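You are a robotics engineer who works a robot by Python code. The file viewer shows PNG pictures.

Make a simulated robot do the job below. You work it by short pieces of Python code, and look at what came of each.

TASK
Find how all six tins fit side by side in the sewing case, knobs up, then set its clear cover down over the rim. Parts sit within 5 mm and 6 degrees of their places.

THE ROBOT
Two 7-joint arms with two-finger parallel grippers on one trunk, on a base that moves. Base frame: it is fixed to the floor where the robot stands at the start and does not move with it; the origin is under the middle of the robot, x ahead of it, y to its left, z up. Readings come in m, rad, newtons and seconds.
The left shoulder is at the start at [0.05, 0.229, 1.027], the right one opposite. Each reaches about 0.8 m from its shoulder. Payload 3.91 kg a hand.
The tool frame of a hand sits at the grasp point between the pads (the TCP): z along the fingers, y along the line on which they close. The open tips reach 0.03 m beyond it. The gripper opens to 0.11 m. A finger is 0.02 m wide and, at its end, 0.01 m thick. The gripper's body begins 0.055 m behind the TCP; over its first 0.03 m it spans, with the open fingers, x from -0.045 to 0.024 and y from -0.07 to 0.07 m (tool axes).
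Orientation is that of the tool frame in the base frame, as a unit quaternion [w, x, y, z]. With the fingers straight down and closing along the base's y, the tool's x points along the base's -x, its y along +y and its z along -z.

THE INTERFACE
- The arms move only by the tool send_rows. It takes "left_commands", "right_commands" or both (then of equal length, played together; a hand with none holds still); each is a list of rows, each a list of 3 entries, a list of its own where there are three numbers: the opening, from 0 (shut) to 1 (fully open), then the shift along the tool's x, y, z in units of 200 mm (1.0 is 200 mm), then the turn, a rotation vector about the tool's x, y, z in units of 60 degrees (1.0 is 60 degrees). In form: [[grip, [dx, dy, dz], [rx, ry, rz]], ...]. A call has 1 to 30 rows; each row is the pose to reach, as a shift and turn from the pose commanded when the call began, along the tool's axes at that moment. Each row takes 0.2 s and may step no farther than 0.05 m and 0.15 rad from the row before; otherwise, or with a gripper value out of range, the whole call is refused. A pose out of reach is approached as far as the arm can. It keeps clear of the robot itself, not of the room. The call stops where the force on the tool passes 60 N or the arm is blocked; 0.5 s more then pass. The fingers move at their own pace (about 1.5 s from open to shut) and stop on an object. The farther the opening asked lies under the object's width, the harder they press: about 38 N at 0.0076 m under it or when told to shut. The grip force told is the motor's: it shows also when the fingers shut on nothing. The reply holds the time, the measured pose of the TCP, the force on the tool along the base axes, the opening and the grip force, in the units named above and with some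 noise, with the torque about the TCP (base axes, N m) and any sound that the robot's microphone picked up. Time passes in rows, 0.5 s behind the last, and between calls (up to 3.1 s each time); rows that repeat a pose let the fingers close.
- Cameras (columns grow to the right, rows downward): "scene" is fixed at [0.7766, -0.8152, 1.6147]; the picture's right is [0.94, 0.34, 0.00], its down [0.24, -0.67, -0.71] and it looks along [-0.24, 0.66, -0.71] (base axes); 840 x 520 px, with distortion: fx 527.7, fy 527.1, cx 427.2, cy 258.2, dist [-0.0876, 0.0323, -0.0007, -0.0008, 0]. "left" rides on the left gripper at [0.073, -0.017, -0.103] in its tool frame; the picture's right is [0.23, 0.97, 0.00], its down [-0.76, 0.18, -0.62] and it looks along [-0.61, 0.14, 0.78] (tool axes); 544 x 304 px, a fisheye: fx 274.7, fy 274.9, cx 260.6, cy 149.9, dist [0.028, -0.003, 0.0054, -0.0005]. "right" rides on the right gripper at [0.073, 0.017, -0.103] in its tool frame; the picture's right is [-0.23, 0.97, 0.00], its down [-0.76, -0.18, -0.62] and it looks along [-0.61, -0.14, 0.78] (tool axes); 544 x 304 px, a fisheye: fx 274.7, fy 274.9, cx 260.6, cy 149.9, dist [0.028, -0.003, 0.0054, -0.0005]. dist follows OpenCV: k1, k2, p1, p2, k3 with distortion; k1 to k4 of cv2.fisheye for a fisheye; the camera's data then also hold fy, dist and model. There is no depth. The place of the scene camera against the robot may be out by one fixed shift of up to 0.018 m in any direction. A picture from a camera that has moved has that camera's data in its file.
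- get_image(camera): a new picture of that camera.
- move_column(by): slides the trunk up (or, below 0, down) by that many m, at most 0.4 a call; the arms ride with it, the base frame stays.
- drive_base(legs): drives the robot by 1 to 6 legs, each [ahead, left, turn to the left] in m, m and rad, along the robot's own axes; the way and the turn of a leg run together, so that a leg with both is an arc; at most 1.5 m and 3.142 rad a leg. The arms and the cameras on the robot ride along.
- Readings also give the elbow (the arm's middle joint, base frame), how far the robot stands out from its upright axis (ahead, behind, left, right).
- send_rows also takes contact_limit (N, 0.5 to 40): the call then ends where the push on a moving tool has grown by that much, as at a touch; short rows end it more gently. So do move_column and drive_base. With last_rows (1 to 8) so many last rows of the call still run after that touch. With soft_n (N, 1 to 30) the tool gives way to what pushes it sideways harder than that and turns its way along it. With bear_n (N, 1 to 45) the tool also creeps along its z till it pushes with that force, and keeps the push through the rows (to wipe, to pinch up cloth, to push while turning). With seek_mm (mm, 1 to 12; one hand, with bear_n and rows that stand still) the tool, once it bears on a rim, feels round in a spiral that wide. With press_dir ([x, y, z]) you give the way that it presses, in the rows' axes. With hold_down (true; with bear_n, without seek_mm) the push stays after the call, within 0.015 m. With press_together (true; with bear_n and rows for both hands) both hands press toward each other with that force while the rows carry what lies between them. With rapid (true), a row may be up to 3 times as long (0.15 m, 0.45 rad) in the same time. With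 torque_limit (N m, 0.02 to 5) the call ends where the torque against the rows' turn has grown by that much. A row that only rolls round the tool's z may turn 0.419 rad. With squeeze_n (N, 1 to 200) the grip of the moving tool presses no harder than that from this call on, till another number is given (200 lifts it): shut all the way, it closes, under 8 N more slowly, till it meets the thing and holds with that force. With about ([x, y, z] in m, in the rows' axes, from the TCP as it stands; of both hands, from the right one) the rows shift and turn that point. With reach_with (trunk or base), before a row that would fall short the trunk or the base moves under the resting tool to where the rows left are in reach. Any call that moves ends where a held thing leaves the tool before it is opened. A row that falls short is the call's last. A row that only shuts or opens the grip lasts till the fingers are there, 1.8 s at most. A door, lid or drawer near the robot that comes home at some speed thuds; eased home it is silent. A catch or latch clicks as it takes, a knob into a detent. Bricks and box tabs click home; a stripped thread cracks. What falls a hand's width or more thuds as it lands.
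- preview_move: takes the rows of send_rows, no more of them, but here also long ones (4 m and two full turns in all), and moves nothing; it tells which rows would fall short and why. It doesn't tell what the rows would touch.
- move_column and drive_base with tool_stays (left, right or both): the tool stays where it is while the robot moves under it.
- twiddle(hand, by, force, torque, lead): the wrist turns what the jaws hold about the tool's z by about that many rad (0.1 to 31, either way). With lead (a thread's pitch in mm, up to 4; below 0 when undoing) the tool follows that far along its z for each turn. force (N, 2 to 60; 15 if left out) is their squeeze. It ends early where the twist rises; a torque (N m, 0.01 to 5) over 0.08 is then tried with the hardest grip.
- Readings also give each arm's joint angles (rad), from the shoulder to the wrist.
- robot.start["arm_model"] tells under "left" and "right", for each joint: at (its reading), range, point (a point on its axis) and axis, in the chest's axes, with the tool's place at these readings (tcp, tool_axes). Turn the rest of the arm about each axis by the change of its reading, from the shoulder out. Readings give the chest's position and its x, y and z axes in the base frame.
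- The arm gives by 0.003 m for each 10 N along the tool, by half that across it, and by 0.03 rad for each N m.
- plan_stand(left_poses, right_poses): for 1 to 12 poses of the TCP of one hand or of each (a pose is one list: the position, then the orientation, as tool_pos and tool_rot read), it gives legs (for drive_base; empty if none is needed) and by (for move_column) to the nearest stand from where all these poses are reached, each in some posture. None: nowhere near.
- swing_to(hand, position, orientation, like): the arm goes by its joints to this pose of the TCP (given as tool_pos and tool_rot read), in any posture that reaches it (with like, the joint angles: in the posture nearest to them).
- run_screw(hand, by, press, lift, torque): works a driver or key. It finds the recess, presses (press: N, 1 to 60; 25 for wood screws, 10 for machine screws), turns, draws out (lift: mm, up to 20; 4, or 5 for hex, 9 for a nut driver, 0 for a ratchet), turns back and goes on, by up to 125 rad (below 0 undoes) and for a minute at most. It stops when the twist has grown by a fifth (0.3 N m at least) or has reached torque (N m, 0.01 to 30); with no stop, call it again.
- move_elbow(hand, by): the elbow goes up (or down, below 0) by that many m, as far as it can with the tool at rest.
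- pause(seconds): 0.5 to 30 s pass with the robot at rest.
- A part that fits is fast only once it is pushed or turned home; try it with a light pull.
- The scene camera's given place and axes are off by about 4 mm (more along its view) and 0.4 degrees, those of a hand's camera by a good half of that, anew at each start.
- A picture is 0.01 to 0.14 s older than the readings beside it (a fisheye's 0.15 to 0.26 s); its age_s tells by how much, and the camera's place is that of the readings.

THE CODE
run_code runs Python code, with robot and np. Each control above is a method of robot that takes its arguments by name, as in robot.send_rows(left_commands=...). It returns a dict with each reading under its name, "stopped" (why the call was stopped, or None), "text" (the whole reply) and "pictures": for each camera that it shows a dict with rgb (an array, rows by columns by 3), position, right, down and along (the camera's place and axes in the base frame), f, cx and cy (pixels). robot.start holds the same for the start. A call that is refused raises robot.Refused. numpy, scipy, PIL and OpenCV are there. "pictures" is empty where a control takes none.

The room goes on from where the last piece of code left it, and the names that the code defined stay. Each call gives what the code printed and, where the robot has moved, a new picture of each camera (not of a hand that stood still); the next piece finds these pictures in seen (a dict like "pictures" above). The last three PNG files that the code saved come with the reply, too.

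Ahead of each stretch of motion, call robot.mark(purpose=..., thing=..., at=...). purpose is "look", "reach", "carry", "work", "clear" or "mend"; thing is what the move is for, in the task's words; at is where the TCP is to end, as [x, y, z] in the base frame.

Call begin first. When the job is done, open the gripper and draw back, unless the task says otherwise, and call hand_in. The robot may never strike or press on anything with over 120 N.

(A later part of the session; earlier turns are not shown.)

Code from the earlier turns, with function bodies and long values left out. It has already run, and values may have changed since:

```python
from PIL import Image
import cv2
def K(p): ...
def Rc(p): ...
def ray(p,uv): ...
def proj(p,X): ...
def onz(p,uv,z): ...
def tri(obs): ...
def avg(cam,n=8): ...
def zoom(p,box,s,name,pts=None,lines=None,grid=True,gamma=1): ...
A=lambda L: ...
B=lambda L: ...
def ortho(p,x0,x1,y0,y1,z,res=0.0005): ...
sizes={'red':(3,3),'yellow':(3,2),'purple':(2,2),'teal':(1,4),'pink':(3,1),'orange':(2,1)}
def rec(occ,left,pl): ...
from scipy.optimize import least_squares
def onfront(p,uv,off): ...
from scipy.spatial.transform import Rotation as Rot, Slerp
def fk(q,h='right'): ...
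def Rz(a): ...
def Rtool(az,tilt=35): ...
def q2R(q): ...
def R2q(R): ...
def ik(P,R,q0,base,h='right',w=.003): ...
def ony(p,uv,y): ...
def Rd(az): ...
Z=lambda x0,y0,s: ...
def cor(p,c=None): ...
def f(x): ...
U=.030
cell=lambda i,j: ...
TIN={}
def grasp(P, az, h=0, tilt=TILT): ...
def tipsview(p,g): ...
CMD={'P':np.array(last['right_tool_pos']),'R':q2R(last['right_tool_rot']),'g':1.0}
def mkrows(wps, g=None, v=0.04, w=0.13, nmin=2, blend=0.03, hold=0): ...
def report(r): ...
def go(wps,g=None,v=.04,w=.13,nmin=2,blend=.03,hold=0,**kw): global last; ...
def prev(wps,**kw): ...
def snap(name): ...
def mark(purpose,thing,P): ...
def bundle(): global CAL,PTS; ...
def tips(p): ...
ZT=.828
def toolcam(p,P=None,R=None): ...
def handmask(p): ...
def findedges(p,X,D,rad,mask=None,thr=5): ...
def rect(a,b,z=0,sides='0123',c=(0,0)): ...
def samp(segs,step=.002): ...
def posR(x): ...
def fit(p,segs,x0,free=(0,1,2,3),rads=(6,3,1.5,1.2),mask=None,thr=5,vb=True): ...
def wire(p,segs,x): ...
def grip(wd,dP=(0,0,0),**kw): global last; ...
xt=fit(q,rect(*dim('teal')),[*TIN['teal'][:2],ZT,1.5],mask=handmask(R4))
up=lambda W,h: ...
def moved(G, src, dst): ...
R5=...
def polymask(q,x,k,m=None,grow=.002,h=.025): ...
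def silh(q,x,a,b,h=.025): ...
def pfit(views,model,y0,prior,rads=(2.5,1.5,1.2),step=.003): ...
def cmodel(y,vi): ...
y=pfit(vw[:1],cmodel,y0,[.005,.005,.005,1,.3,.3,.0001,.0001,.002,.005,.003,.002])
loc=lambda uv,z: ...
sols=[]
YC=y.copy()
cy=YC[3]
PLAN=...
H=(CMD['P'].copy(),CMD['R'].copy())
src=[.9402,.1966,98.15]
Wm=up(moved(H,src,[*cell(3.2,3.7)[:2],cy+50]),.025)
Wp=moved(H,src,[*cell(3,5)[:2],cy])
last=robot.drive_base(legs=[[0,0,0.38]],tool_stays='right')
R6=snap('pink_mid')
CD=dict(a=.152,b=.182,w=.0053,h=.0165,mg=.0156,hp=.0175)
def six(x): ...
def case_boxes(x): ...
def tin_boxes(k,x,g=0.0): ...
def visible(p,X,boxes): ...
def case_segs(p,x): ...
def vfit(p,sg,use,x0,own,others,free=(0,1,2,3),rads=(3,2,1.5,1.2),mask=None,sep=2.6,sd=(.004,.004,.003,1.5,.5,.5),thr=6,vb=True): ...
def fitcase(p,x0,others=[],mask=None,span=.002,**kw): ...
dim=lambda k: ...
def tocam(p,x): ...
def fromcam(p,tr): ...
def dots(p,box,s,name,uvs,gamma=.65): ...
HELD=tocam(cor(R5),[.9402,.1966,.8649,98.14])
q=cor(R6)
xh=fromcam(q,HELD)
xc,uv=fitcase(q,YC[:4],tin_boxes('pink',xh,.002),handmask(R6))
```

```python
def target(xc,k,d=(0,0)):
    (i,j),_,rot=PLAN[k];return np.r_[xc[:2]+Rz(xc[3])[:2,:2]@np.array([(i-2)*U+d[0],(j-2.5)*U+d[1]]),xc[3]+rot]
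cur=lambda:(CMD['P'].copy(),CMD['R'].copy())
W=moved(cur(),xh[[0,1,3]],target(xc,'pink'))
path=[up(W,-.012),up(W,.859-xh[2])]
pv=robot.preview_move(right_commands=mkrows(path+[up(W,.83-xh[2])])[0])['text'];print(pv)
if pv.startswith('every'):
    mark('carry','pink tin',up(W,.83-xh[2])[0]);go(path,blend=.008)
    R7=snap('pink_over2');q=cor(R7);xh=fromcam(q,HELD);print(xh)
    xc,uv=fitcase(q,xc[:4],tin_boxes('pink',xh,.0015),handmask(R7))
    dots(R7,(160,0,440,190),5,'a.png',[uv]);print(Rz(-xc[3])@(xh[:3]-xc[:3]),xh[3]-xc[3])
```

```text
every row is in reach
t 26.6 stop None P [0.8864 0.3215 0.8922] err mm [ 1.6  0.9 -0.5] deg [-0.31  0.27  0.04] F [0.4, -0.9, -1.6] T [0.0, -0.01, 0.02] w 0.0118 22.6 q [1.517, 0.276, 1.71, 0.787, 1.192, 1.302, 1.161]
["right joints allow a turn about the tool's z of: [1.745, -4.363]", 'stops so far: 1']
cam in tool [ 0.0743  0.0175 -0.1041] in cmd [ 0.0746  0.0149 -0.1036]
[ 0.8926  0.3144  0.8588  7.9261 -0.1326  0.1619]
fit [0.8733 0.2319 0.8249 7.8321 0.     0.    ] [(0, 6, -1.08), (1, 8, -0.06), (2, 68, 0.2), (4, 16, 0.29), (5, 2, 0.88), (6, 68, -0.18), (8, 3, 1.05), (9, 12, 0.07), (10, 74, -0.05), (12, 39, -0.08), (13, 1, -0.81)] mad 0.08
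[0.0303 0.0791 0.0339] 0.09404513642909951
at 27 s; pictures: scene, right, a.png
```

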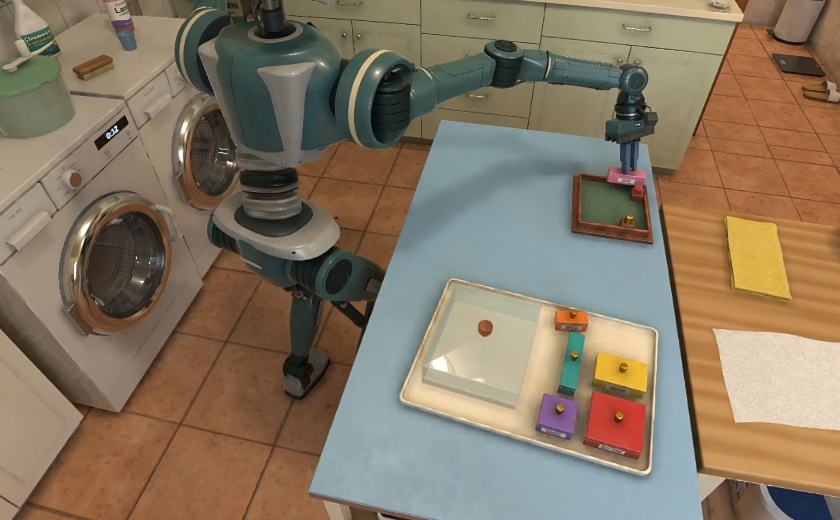

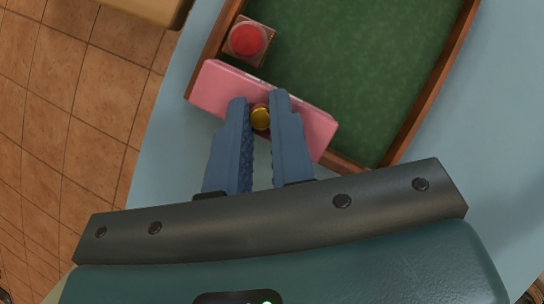

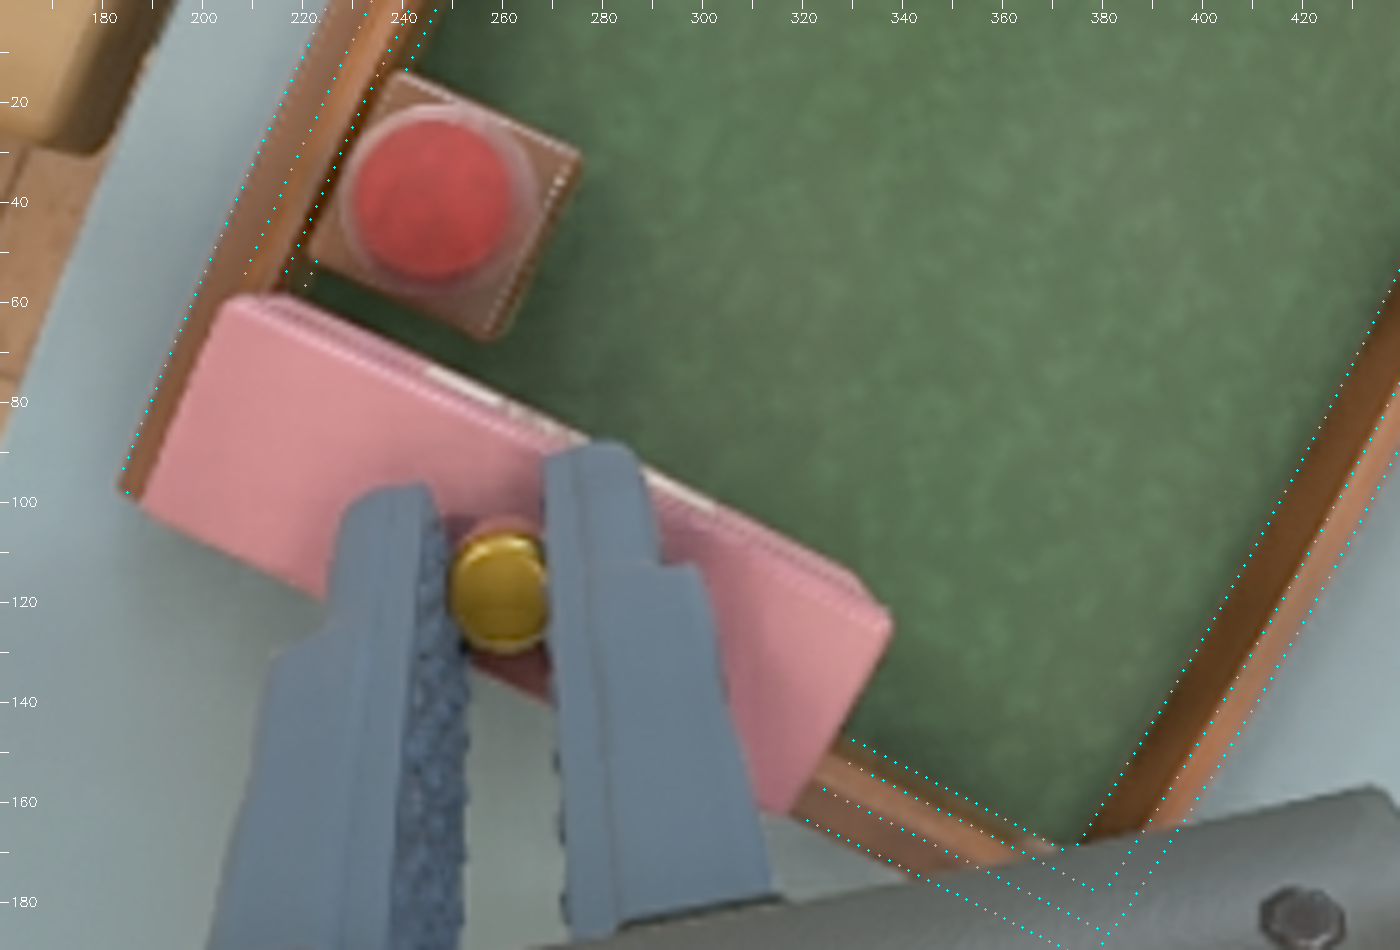

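```python
z7=Z(160,0,5)
for dz in(0,.003): print((onz(q,[z7(393,68),z7(581,152),z7(490,344),z7(302,250)],xc[2]+dz)-xc[:3])@Rz(xc[3]))
zoom(R7,(180,0,300,110),10,'a.png',gamma=.6)
zoom(R7,(300,110,440,190),10,'b.png',gamma=.6)
zoom(R6,(350,0,440,110),10,'c.png',gamma=.6)
```

```text
[[0.0744 0.0312 0.    ]
 [0.0461 0.031  0.    ]
 [0.0457 0.0603 0.    ]
 [0.0751 0.0594 0.    ]]
[[0.0738 0.0314 0.003 ]
 [0.0459 0.0313 0.003 ]
 [0.0455 0.0601 0.003 ]
 [0.0745 0.0592 0.003 ]]
at 27 s; pictures: a.png, b.png, c.png
```

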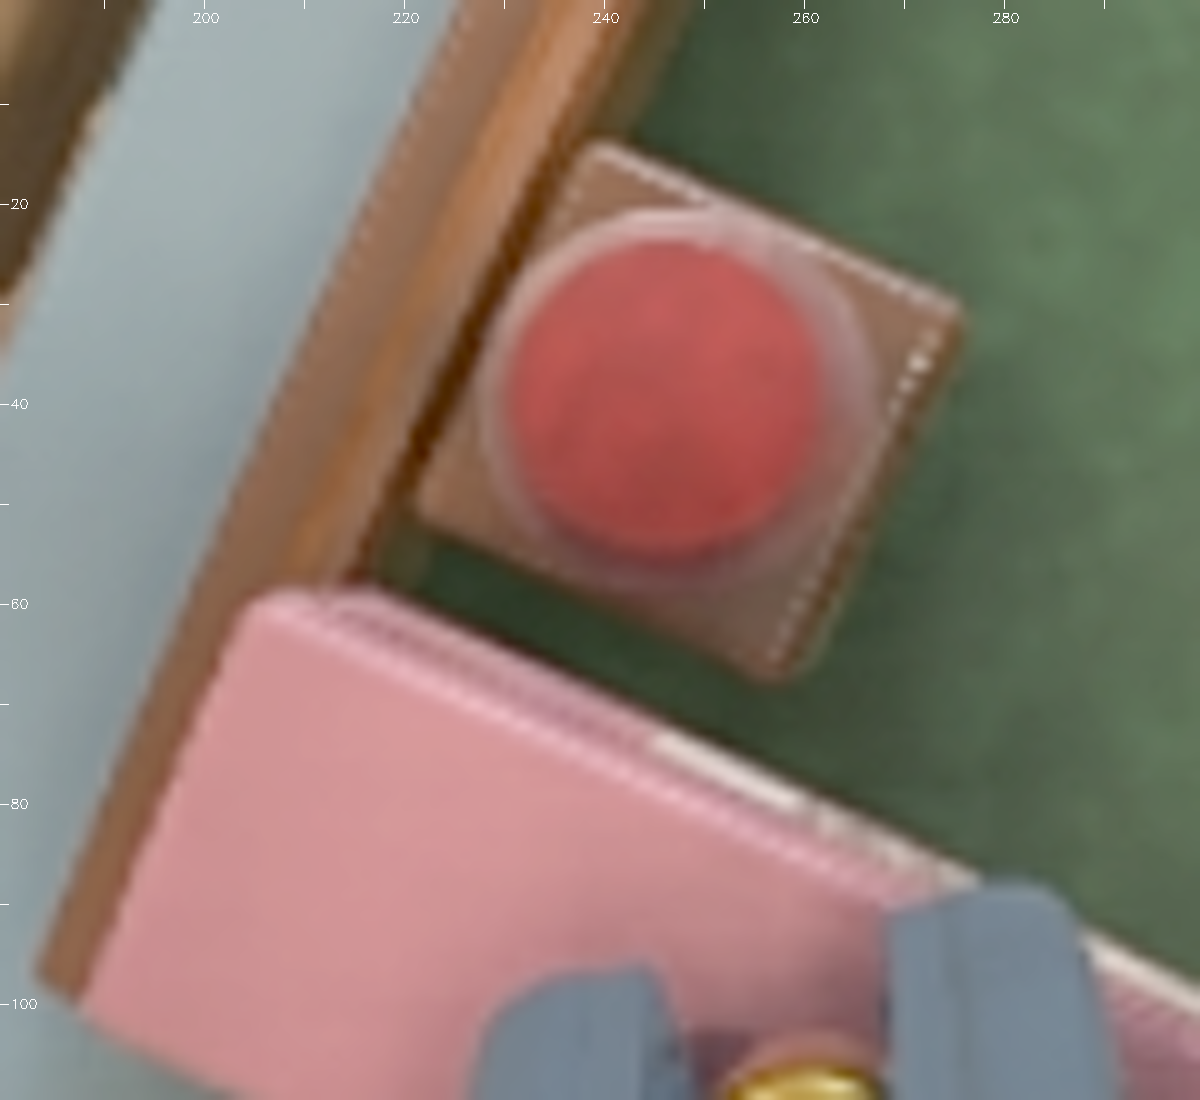

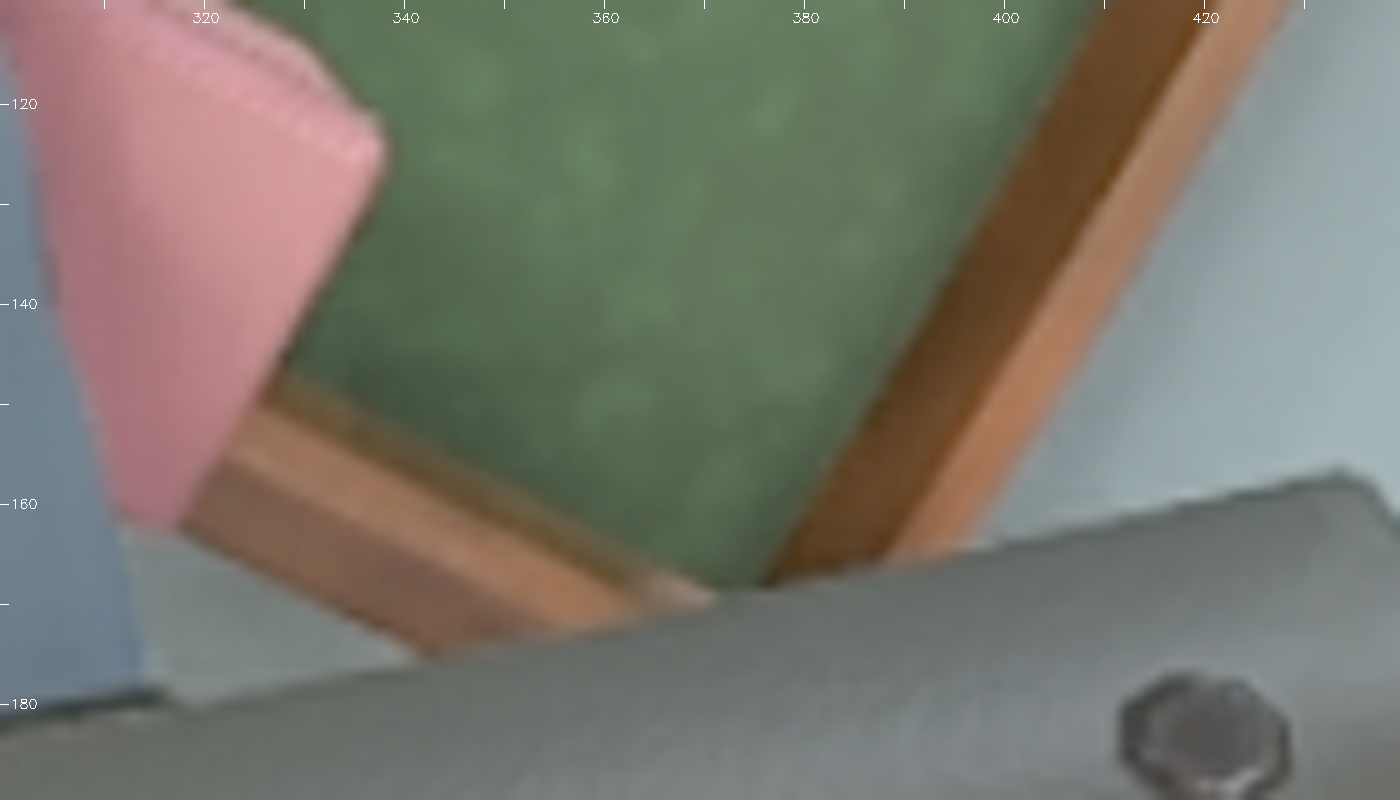

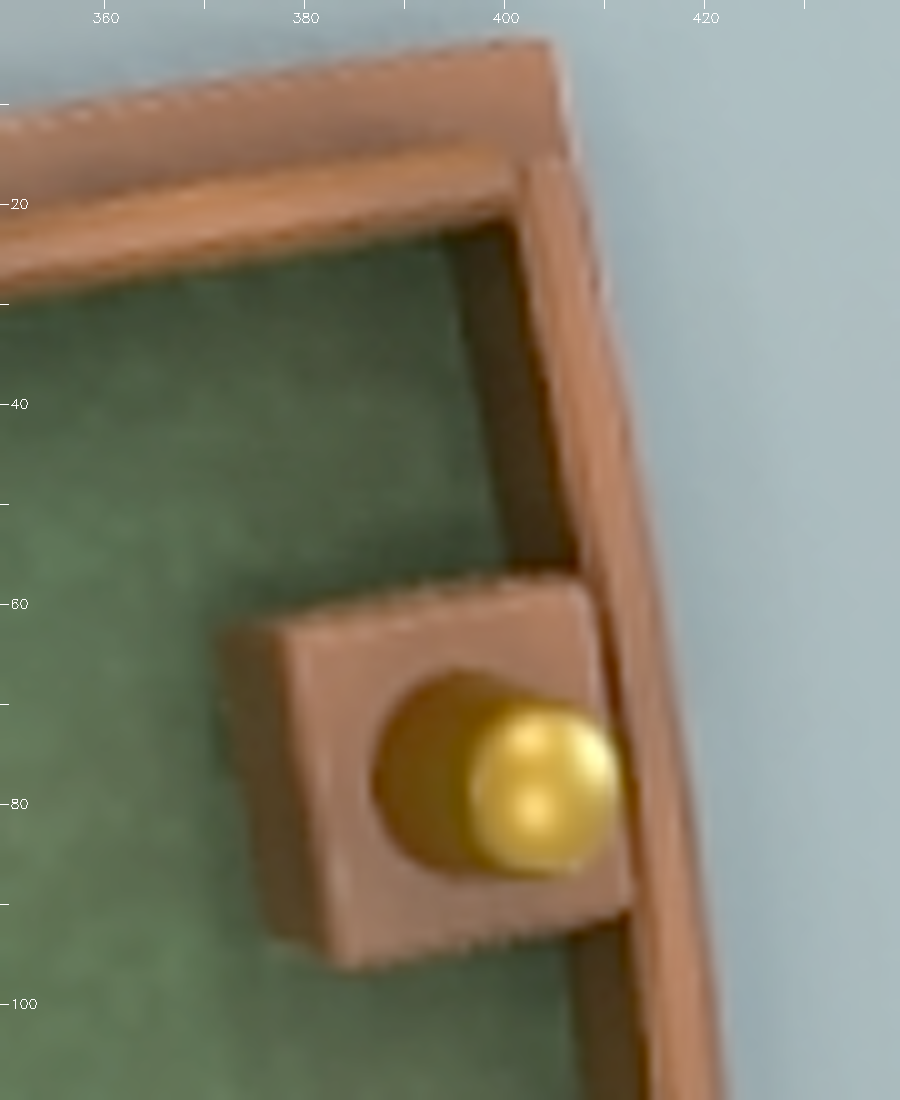

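```python
W=moved(cur(),xh[[0,1,3]],target(xc,'pink',(0,.0002)))
go([up(W,-.003),up(W,-.0245)],v=.004,blend=.001,contact_limit=5)
def look(name,k,box=(160,0,440,190)):
    global q,xh,xc,Rv
    Rv=snap(name);q=cor(Rv);xh=fromcam(q,HELD);print('held',xh)
    xc,uv=fitcase(q,xc[:4],tin_boxes(k,xh,.0015)+placed_boxes(xc),handmask(Rv))
    dots(Rv,box,5,'a.png',[uv,np.concatenate(wire(q,rect(*dim(k)),xh))]);(i,j),_,rot=PLAN[k]
    print('off mm',((Rz(-xc[3])@(xh[:3]-xc[:3])-[(i-2)*U,(j-2.5)*U,0])*1e3).round(1),'yaw',round(xh[3]-xc[3]-rot,2))
PLACED={}
def inworld(xc,l): return np.r_[xc[:3]+Rz(xc[3])@l[:3],xc[3]+l[3]]
def placed_boxes(xc,skip=None): return sum([tin_boxes(k,inworld(xc,l),.0012) for k,l in PLACED.items() if k!=skip],[])
look('pink_in','pink')
```

```text
t 29.2 stop stopped in row 9 (right hand): the force on the tool changed by as much as was asked; the commanded pose now lies on the row's line, as far along as the tool got P [0.8878 0.3177 0.8705] err mm [2.7 0.9 2.3] deg [-0.24  0.1   0.01] F [0.5, -0.7, 3.0] T [0.02, 0.01, -0.01] w 0.0118 22.0 q [1.478, 0.279, 1.73, 0.791, 1.213, 1.264, 1.164]
["right joints allow a turn about the tool's z of: [1.745, -4.363]", 'stops so far: 1', "stopped in row 9 (right hand): the force on the tool changed by as much as was asked; the commanded pose now lies on the row's line, as far along as the tool got"]
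cam in tool [ 0.073   0.0191 -0.1045] in cmd [ 0.073   0.0191 -0.1045]
held [ 0.8921  0.3105  0.837   7.9626 -0.0202 -0.0684]
fit [0.8718 0.2328 0.824  7.7372 0.     0.    ] [(2, 61, 0.08), (4, 29, 0.22), (5, 10, -0.03), (6, 62, -0.05), (8, 2, 1.09), (10, 67, -0.05), (12, 39, -0.16), (13, 15, -0.03)] mad 0.08
off mm [ 0.6 -0.8 13. ] yaw 0.23
at 29 s; pictures: scene, right, a.png
```

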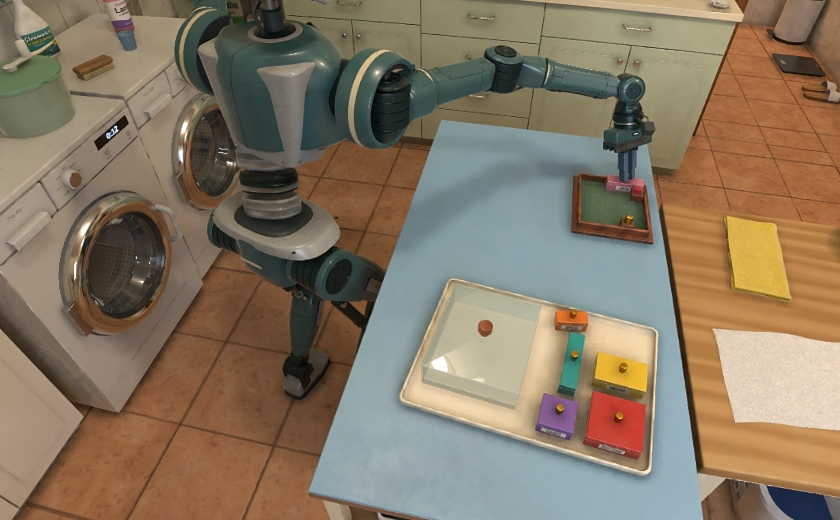

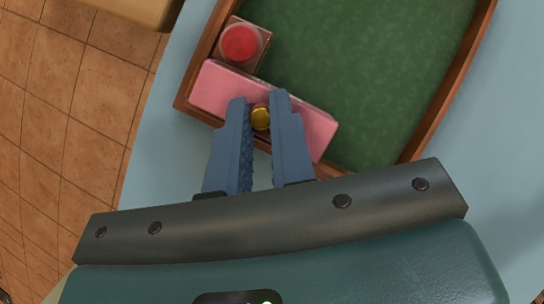

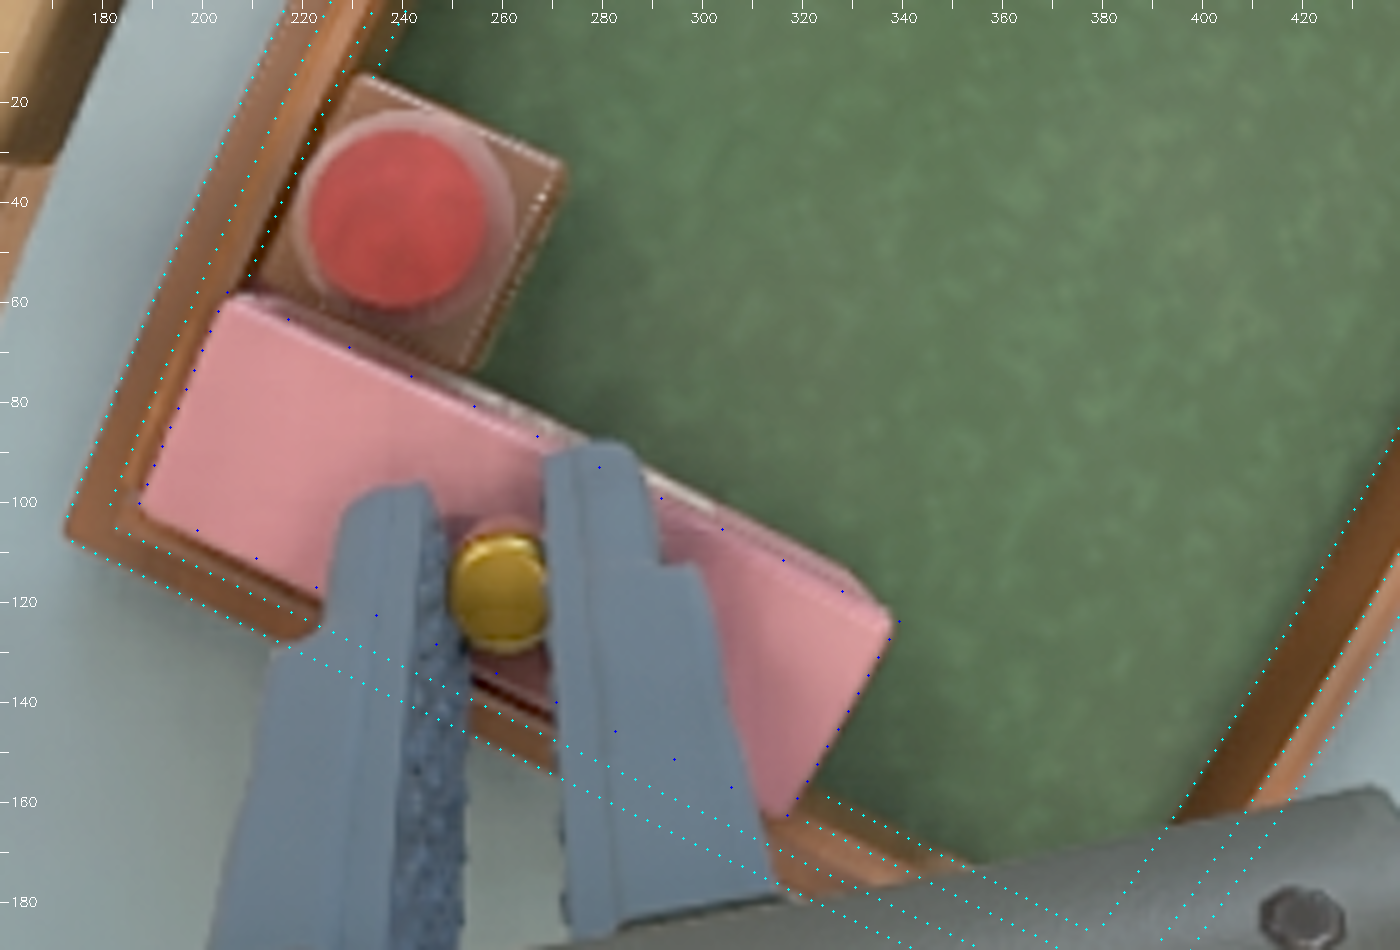

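```python
def release(k,nxt,thing):
    if k in PLAN: PLACED[k]=np.r_[Rz(-xc[3])@(xh[:3]-xc[:3]),xh[3]-xc[3]]
    mark('clear',k+' tin',CMD['P']+[0,0,.05]);grip(.021)
    mark('reach',thing,nxt[0]);path=[up(cur(),.06),up(nxt,.07),up(nxt,.035)]
    pv=robot.preview_move(right_commands=mkrows(path)[0])['text'];print(pv)
    if pv.startswith('every'): go(path,g=.03,blend=.025)
KC=HELD[0].copy()
def fittin(q,k,x0,mask,free=(0,1,2,3),others=[],span=.002,sd=(.004,.004,.002,1.5,.5,.5)):
    a,b=dim(k);best=None;own=lambda x:tin_boxes(k,x)
    sg=rect(a,b)+rect(a,b,-.025);use=[True]*8
    for dx in(-span,0,span):
        for dy in(-span,0,span):
            r=vfit(q,sg,use,six(x0)+[dx,dy,0,0,0,0],own,others,free,(2.5,1.5),mask,sep=2.0,sd=sd,vb=False)
            if best is None or r[2]>best[2]: best=r
    return vfit(q,sg,use,best[0],own,others,free,(1.5,1.2),mask,sep=2.0,sd=sd)[:2]
def looktin(k):
    global q,xt,Rv
    Rv=snap(k+'_hover');q=cor(Rv);xt,uv=fittin(q,k,[*TIN[k][:2],ZT,TIN[k][2]],handmask(Rv))
    dots(Rv,(150,0,400,200),5,'a.png',[uv]);d=xt[:3]-(q['position']+Rc(q).T@KC);print('to go',d);return d
release('pink',grasp(np.r_[TIN['teal'][:2],ZT+.001],PLAN['teal'][1]),'teal tin')
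d=looktin('teal')
```

```text
t 29.7 stop None P [0.8874 0.3177 0.8704] err mm [-0.4  0.  -0.1] deg [0. 0. 0.] F [-0.2, -0.4, 2.4] T [0.0, 0.04, 0.03] w 0.0216 0.0 q [1.478, 0.278, 1.73, 0.794, 1.213, 1.262, 1.162]
["right joints allow a turn about the tool's z of: [1.745, -4.363]", 'stops so far: 1']
every row is in reach
t 34.0 stop None P [ 0.8408 -0.249   0.8963] err mm [-3.9  0.8 -2.4] deg [ 0.16  0.13 -0.41] F [0.0, -1.0, -0.5] T [-0.04, -0.02, -0.01] w 0.0307 0.0 q [2.164, 1.173, 1.396, 1.66, 1.744, 1.211, -1.721]
["right joints allow a turn about the tool's z of: [4.712, -1.222]", 'stops so far: 1']
cam in tool [ 0.074   0.0181 -0.103 ] in cmd [ 0.0698  0.0173 -0.1019]
fit [ 0.8535 -0.2481  0.8291  1.108   0.      0.    ] [(0, 52, -0.0), (1, 12, 0.02), (2, 8, -0.92), (3, 12, 0.05), (4, 46, -0.03)] mad 0.15
to go [ 0.0034  0.0006 -0.0326]
at 34 s; pictures: scene, right, a.png
```

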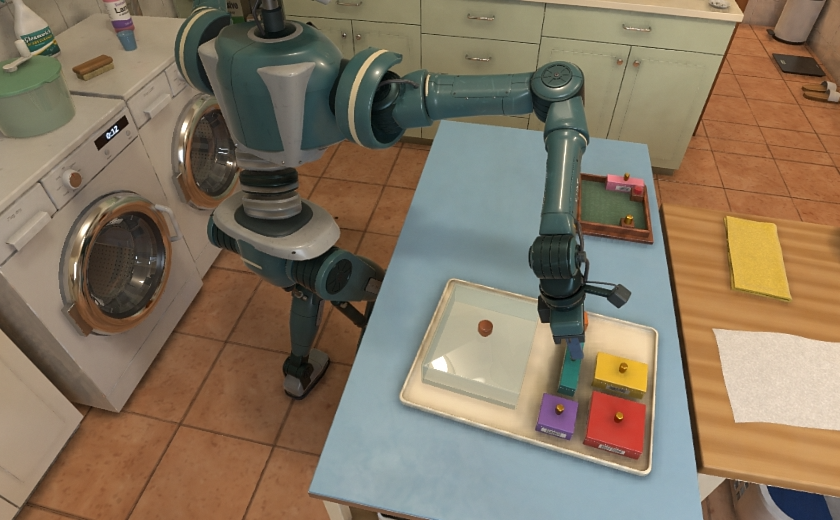

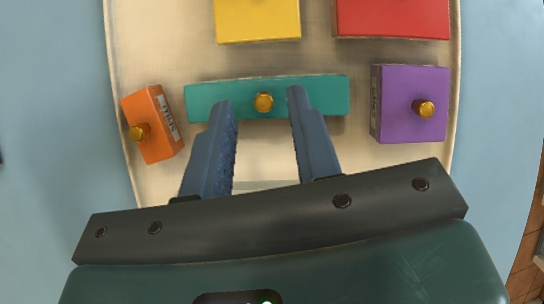

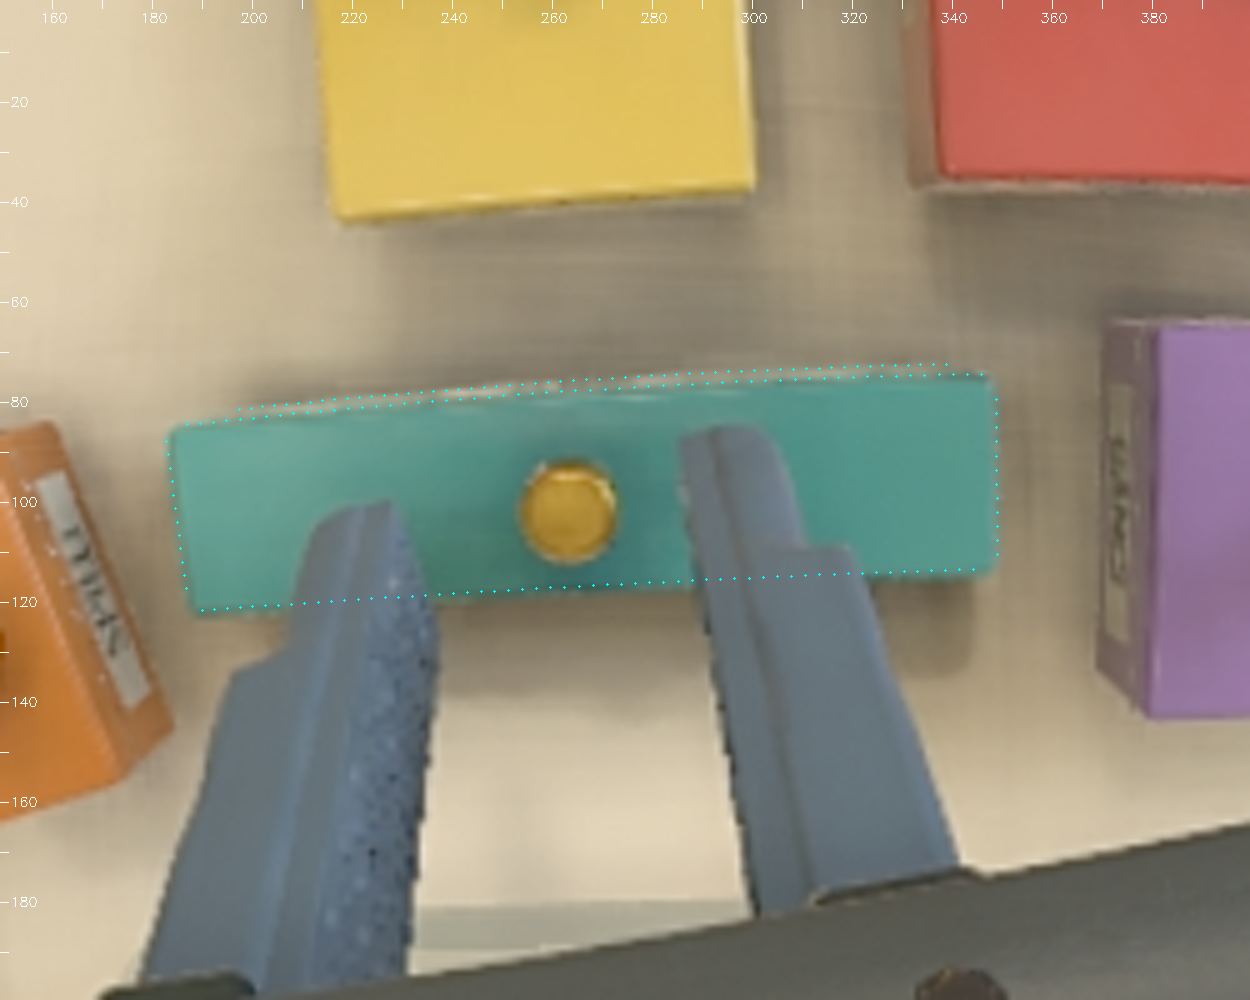

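```python
def samp(segs,step=.002):
    X=[];D=[];I=[]
    for k,sg in enumerate(segs):
        if isinstance(sg[0],str):
            _,r_,z=sg;a=np.arange(0,6.28,.25);X+=list(np.c_[r_*np.cos(a),r_*np.sin(a),0*a+z]);D+=list(np.c_[-np.sin(a),np.cos(a),0*a]);I+=[k]*len(a);continue
        a,b=sg;L=np.linalg.norm(b-a);u=np.arange(.002,L-.0019,step)/L;X+=list(a+u[:,None]*(b-a));D+=[(b-a)/L]*len(u);I+=[k]*len(u)
    return np.array(X),np.array(D),np.array(I)
def fittin(q,k,x0,mask,free=(0,1,2,3),others=[],span=.002,sd=(.004,.004,.002,1.5,.5,.5)):
    a,b=dim(k);best=None;own=lambda x:tin_boxes(k,x)[:1]
    sg=rect(a,b)+rect(a,b,-.025)+[('c',.006,.017)];use=[True]*4+[False]*4+[True]
    for dx in(-span,0,span):
        for dy in(-span,0,span):
            r=vfit(q,sg,use,six(x0)+[dx,dy,0,0,0,0],own,others,free,(2.5,1.5),mask,sep=3.0,sd=sd,vb=False)
            if best is None or r[2]>best[2]: best=r
    return vfit(q,sg,use,best[0],own,others,free,(1.5,1.2),mask,sep=3.0,sd=sd)[:2]
d=looktin('teal')
CMD['P']=CMD['P']+[-.0035,0,-.0015]
def pick(k,d):
    global q,xh,Rv,HELD
    W=(CMD['P']+d+[0,0,.0005],CMD['R']);mark('reach',k+' tin',W[0])
    go([(W[0]+[0,0,.02],W[1]),W],v=.018,blend=.008);grip(0,squeeze_n=25)
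    Rv=snap(k+'_grip');q=cor(Rv);xh,uv=fittin(q,k,[*(q['position']+Rc(q).T@KC),xt[3]],handmask(Rv));HELD=tocam(q,xh);print(HELD[0],KC)
    dots(Rv,(150,0,400,200),5,'a.png',[uv])
pick('teal',d)
```

```text
cam in tool [ 0.074   0.0181 -0.103 ] in cmd [ 0.0698  0.0173 -0.1019]
fit [ 0.8526 -0.2481  0.8291  0.9989  0.      0.    ] [(0, 3, -0.89), (1, 12, -0.03), (2, 18, 0.13), (3, 12, 0.03), (8, 26, -0.23)] mad 0.19
to go [ 0.0024  0.0007 -0.0326]
t 35.1 stop None P [ 0.8441 -0.2492  0.8671] err mm [ 0.5 -0.1  2. ] deg [ 0.16  0.14 -0.42] F [-0.3, -0.7, 0.1] T [0.0, -0.02, 0.0] w 0.0307 0.1 q [2.18, 1.215, 1.47, 1.628, 1.759, 1.126, -1.747]
["right joints allow a turn about the tool's z of: [4.712, -1.222]", 'stops so far: 1']
t 36.3 stop None P [ 0.844  -0.2494  0.8672] err mm [ 0.4 -0.3  2.1] deg [ 0.36  0.03 -0.15] F [-0.3, 0.9, -1.1] T [0.0, -0.02, 0.0] w 0.0117 21.7 q [2.18, 1.216, 1.468, 1.628, 1.763, 1.131, -1.756]
["right joints allow a turn about the tool's z of: [4.712, -1.222]", 'stops so far: 1']
cam in tool [ 0.0722  0.0179 -0.1015] in cmd [ 0.0731  0.019  -0.1034]
fit [ 0.8529 -0.2509  0.8331  1.2969  0.      0.    ] [(0, 43, -0.02), (1, 12, 0.04), (2, 22, -0.02), (8, 2, 0.55)] mad 0.19
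[ 0.0025 -0.0226  0.1561] [ 0.0013 -0.0226  0.1589]
at 36 s; pictures: scene, right, a.png
```

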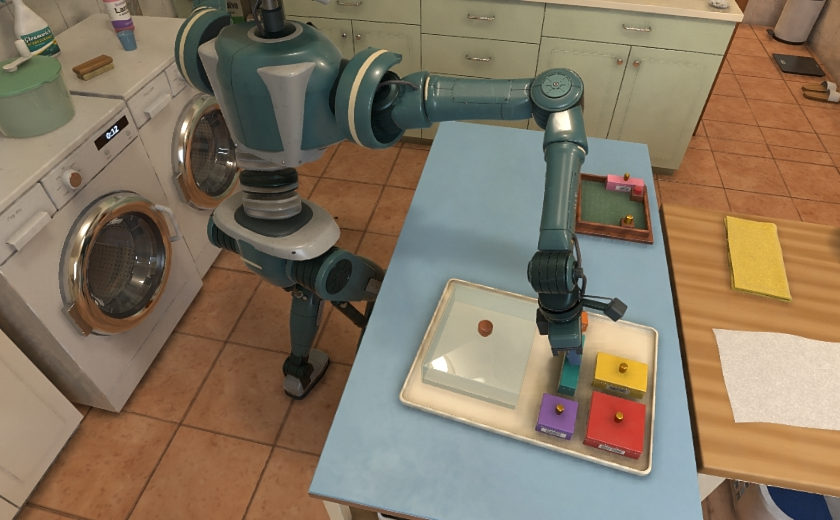

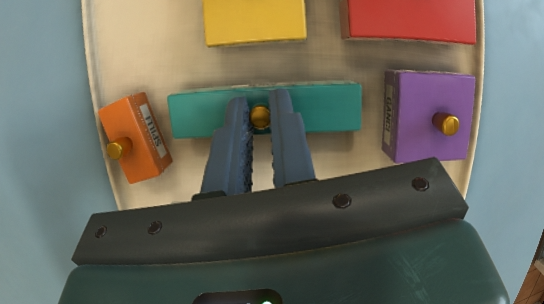

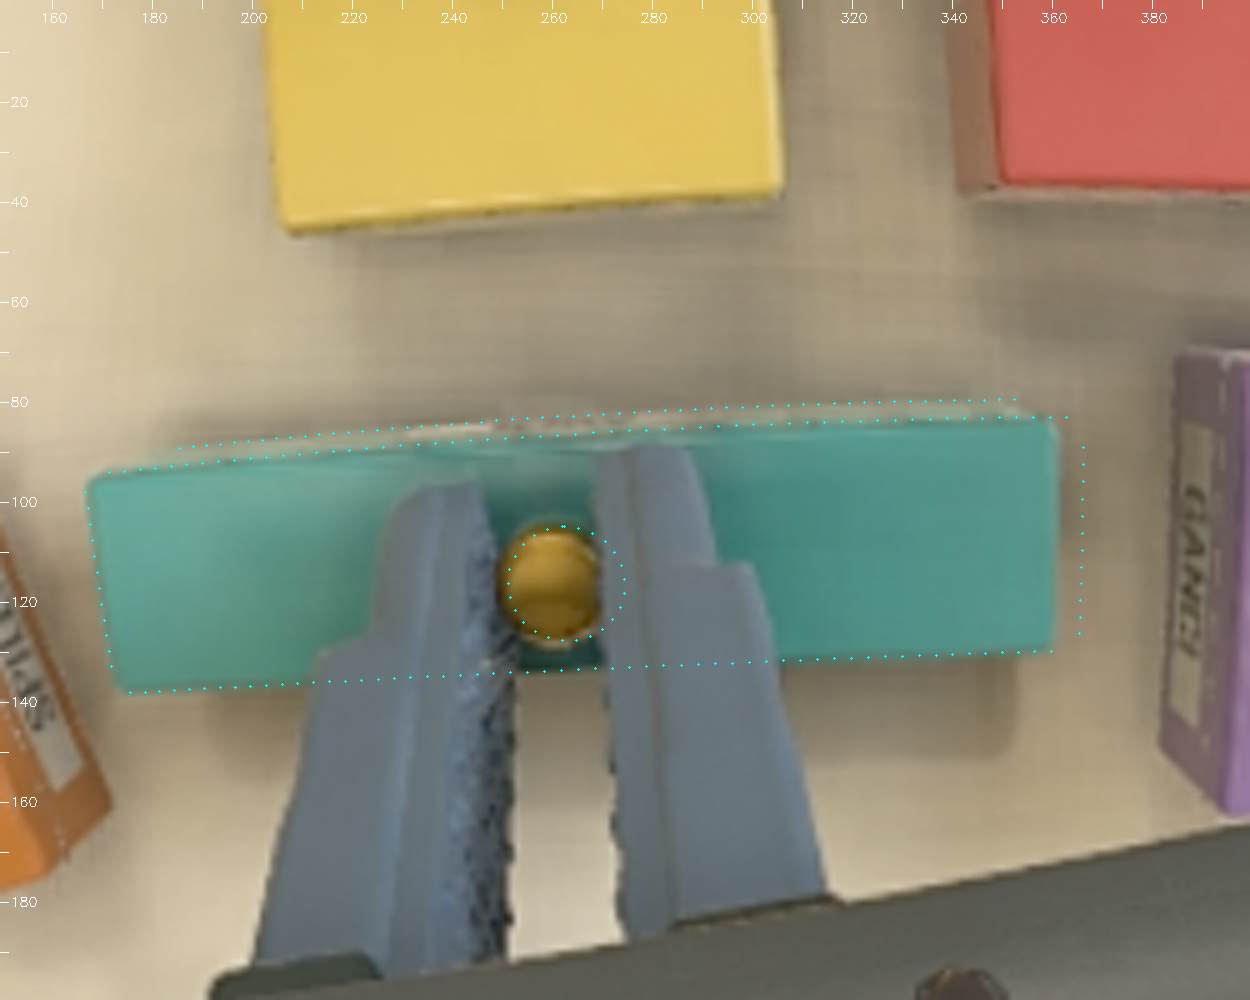

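```python
def vfit(p,sg,use,x0,own,others,free=(0,1,2,3),rads=(3,2,1.5,1.2),mask=None,sep=2.6,sd=(.004,.004,.003,1.5,.5,.5),thr=6,vb=True):
    X,D,I=samp(sg);x=six(x0);x00=x.copy();free=list(free);sd=np.array(sd)[free]
    for rad in rads:
        R=posR(x);Xw=X@R.T+x[:3];vis=visible(p,Xw,own(x)+others);uv=proj(p,Xw)
        e,nr,ok=findedges(p,Xw,D@R.T,rad,mask,thr)
        dd=uv[:,None]-uv[None];dn=abs((dd*nr[:,None]).sum(2));near=((dn<sep)&(np.linalg.norm(dd,axis=2)<sep+1.5)&(I[:,None]!=I[None])&vis[None]).any(1)
        ok&=vis&~near&np.array(use)[I];wt=np.minimum(1,np.sqrt(15/np.maximum(1,np.bincount(I[ok],minlength=len(sg)))))[I[ok]]
        def res(y):
            z=x.copy();z[free]=y;return ((proj(p,X[ok]@posR(z).T+z[:3])-e[ok])*nr[ok]).sum(1)
        fs=max(.6,rad/3)
        def f(y): r=res(y);return np.r_[wt*np.sign(r)*np.sqrt(np.log1p((r/fs)**2)),(y-x00[free])/sd]
        x[free]=least_squares(f,x[free],x_scale=sd).x
    rr=res(x[free])
    if vb: print('fit',x,[(k,int((I[ok]==k).sum()),round(float(np.median(rr[I[ok]==k])),2)) for k in range(len(sg)) if (I[ok]==k).any()],'mad',round(float(np.median(abs(rr))),2))
    return x,proj(p,X[vis]@posR(x).T+x[:3]),float(np.sum(wt**2*np.exp(-(rr/.7)**2)))
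def fitheld(Rv,k,yaw):
    q=cor(Rv);return fittin(q,k,[*(q['position']+Rc(q).T@(KC*1.008)),yaw],handmask(Rv),span=.001)
xh,uv=fitheld(Rv,'teal',1.2);HELD=tocam(q,xh);print(HELD[0])
XC=np.array([.8728,.2338,.8238,7.77]);xc=six(XC)
def carry(k):
    global xc
    G=cur();W=moved(G,xh[[0,1,3]],target(XC,k));W=up(W,.8365-xh[2])
    path=[up(G,.07),up(W,.068),up(W,.033)]
    pv=robot.preview_move(right_commands=mkrows(path)[0])['text'];print(pv)
    if pv.startswith('every'):
        mark('carry',k+' tin',W[0]);go(path,blend=.02);xc=six(XC);look(k+'_over',k,(110,0,430,200))
        x2,uv=fitheld(Rv,k,xh[3]);dots(Rv,(150,20,380,200),6,'b.png',[uv])
carry('teal')
```

```text
fit [ 0.8518 -0.2491  0.8291  1.6295  0.      0.    ] [(0, 22, -0.7), (1, 12, 0.08), (2, 21, -0.29), (3, 12, -0.06), (8, 4, 0.59)] mad 0.33
[ 0.001  -0.0229  0.1603]
every row is in reach
t 40.1 stop None P [0.9289 0.2124 0.9068] err mm [0.8 1.1 1.4] deg [ 0.37 -0.18 -0.21] F [-0.1, -0.1, -0.7] T [0.0, -0.04, 0.0] w 0.0117 22.1 q [1.751, 0.346, 1.873, 1.342, 1.524, 0.962, -0.597]
["right joints allow a turn about the tool's z of: [3.491, -2.443]", 'stops so far: 1']
cam in tool [ 0.0742  0.018  -0.1027] in cmd [ 0.0751  0.0179 -0.104 ]
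held [ 0.9385  0.2145  0.8706  7.6431  0.2474 -0.3018]
fit [0.8733 0.2341 0.8217 7.8014 0.     0.    ] [(0, 32, -0.12), (3, 9, -0.99), (5, 2, 0.3), (7, 8, 0.02), (12, 104, 0.06), (13, 3, -0.32), (15, 19, 0.15)] mad 0.24
off mm [ 1.9  1.7 49. ] yaw -0.16
fit [0.9382 0.2148 0.8705 7.1314 0.     0.    ] [(0, 19, -0.83), (1, 12, 0.04), (2, 22, -0.14), (3, 12, 0.0), (8, 5, 0.11)] mad 0.26
at 40 s; pictures: scene, right, a.png, b.png
```

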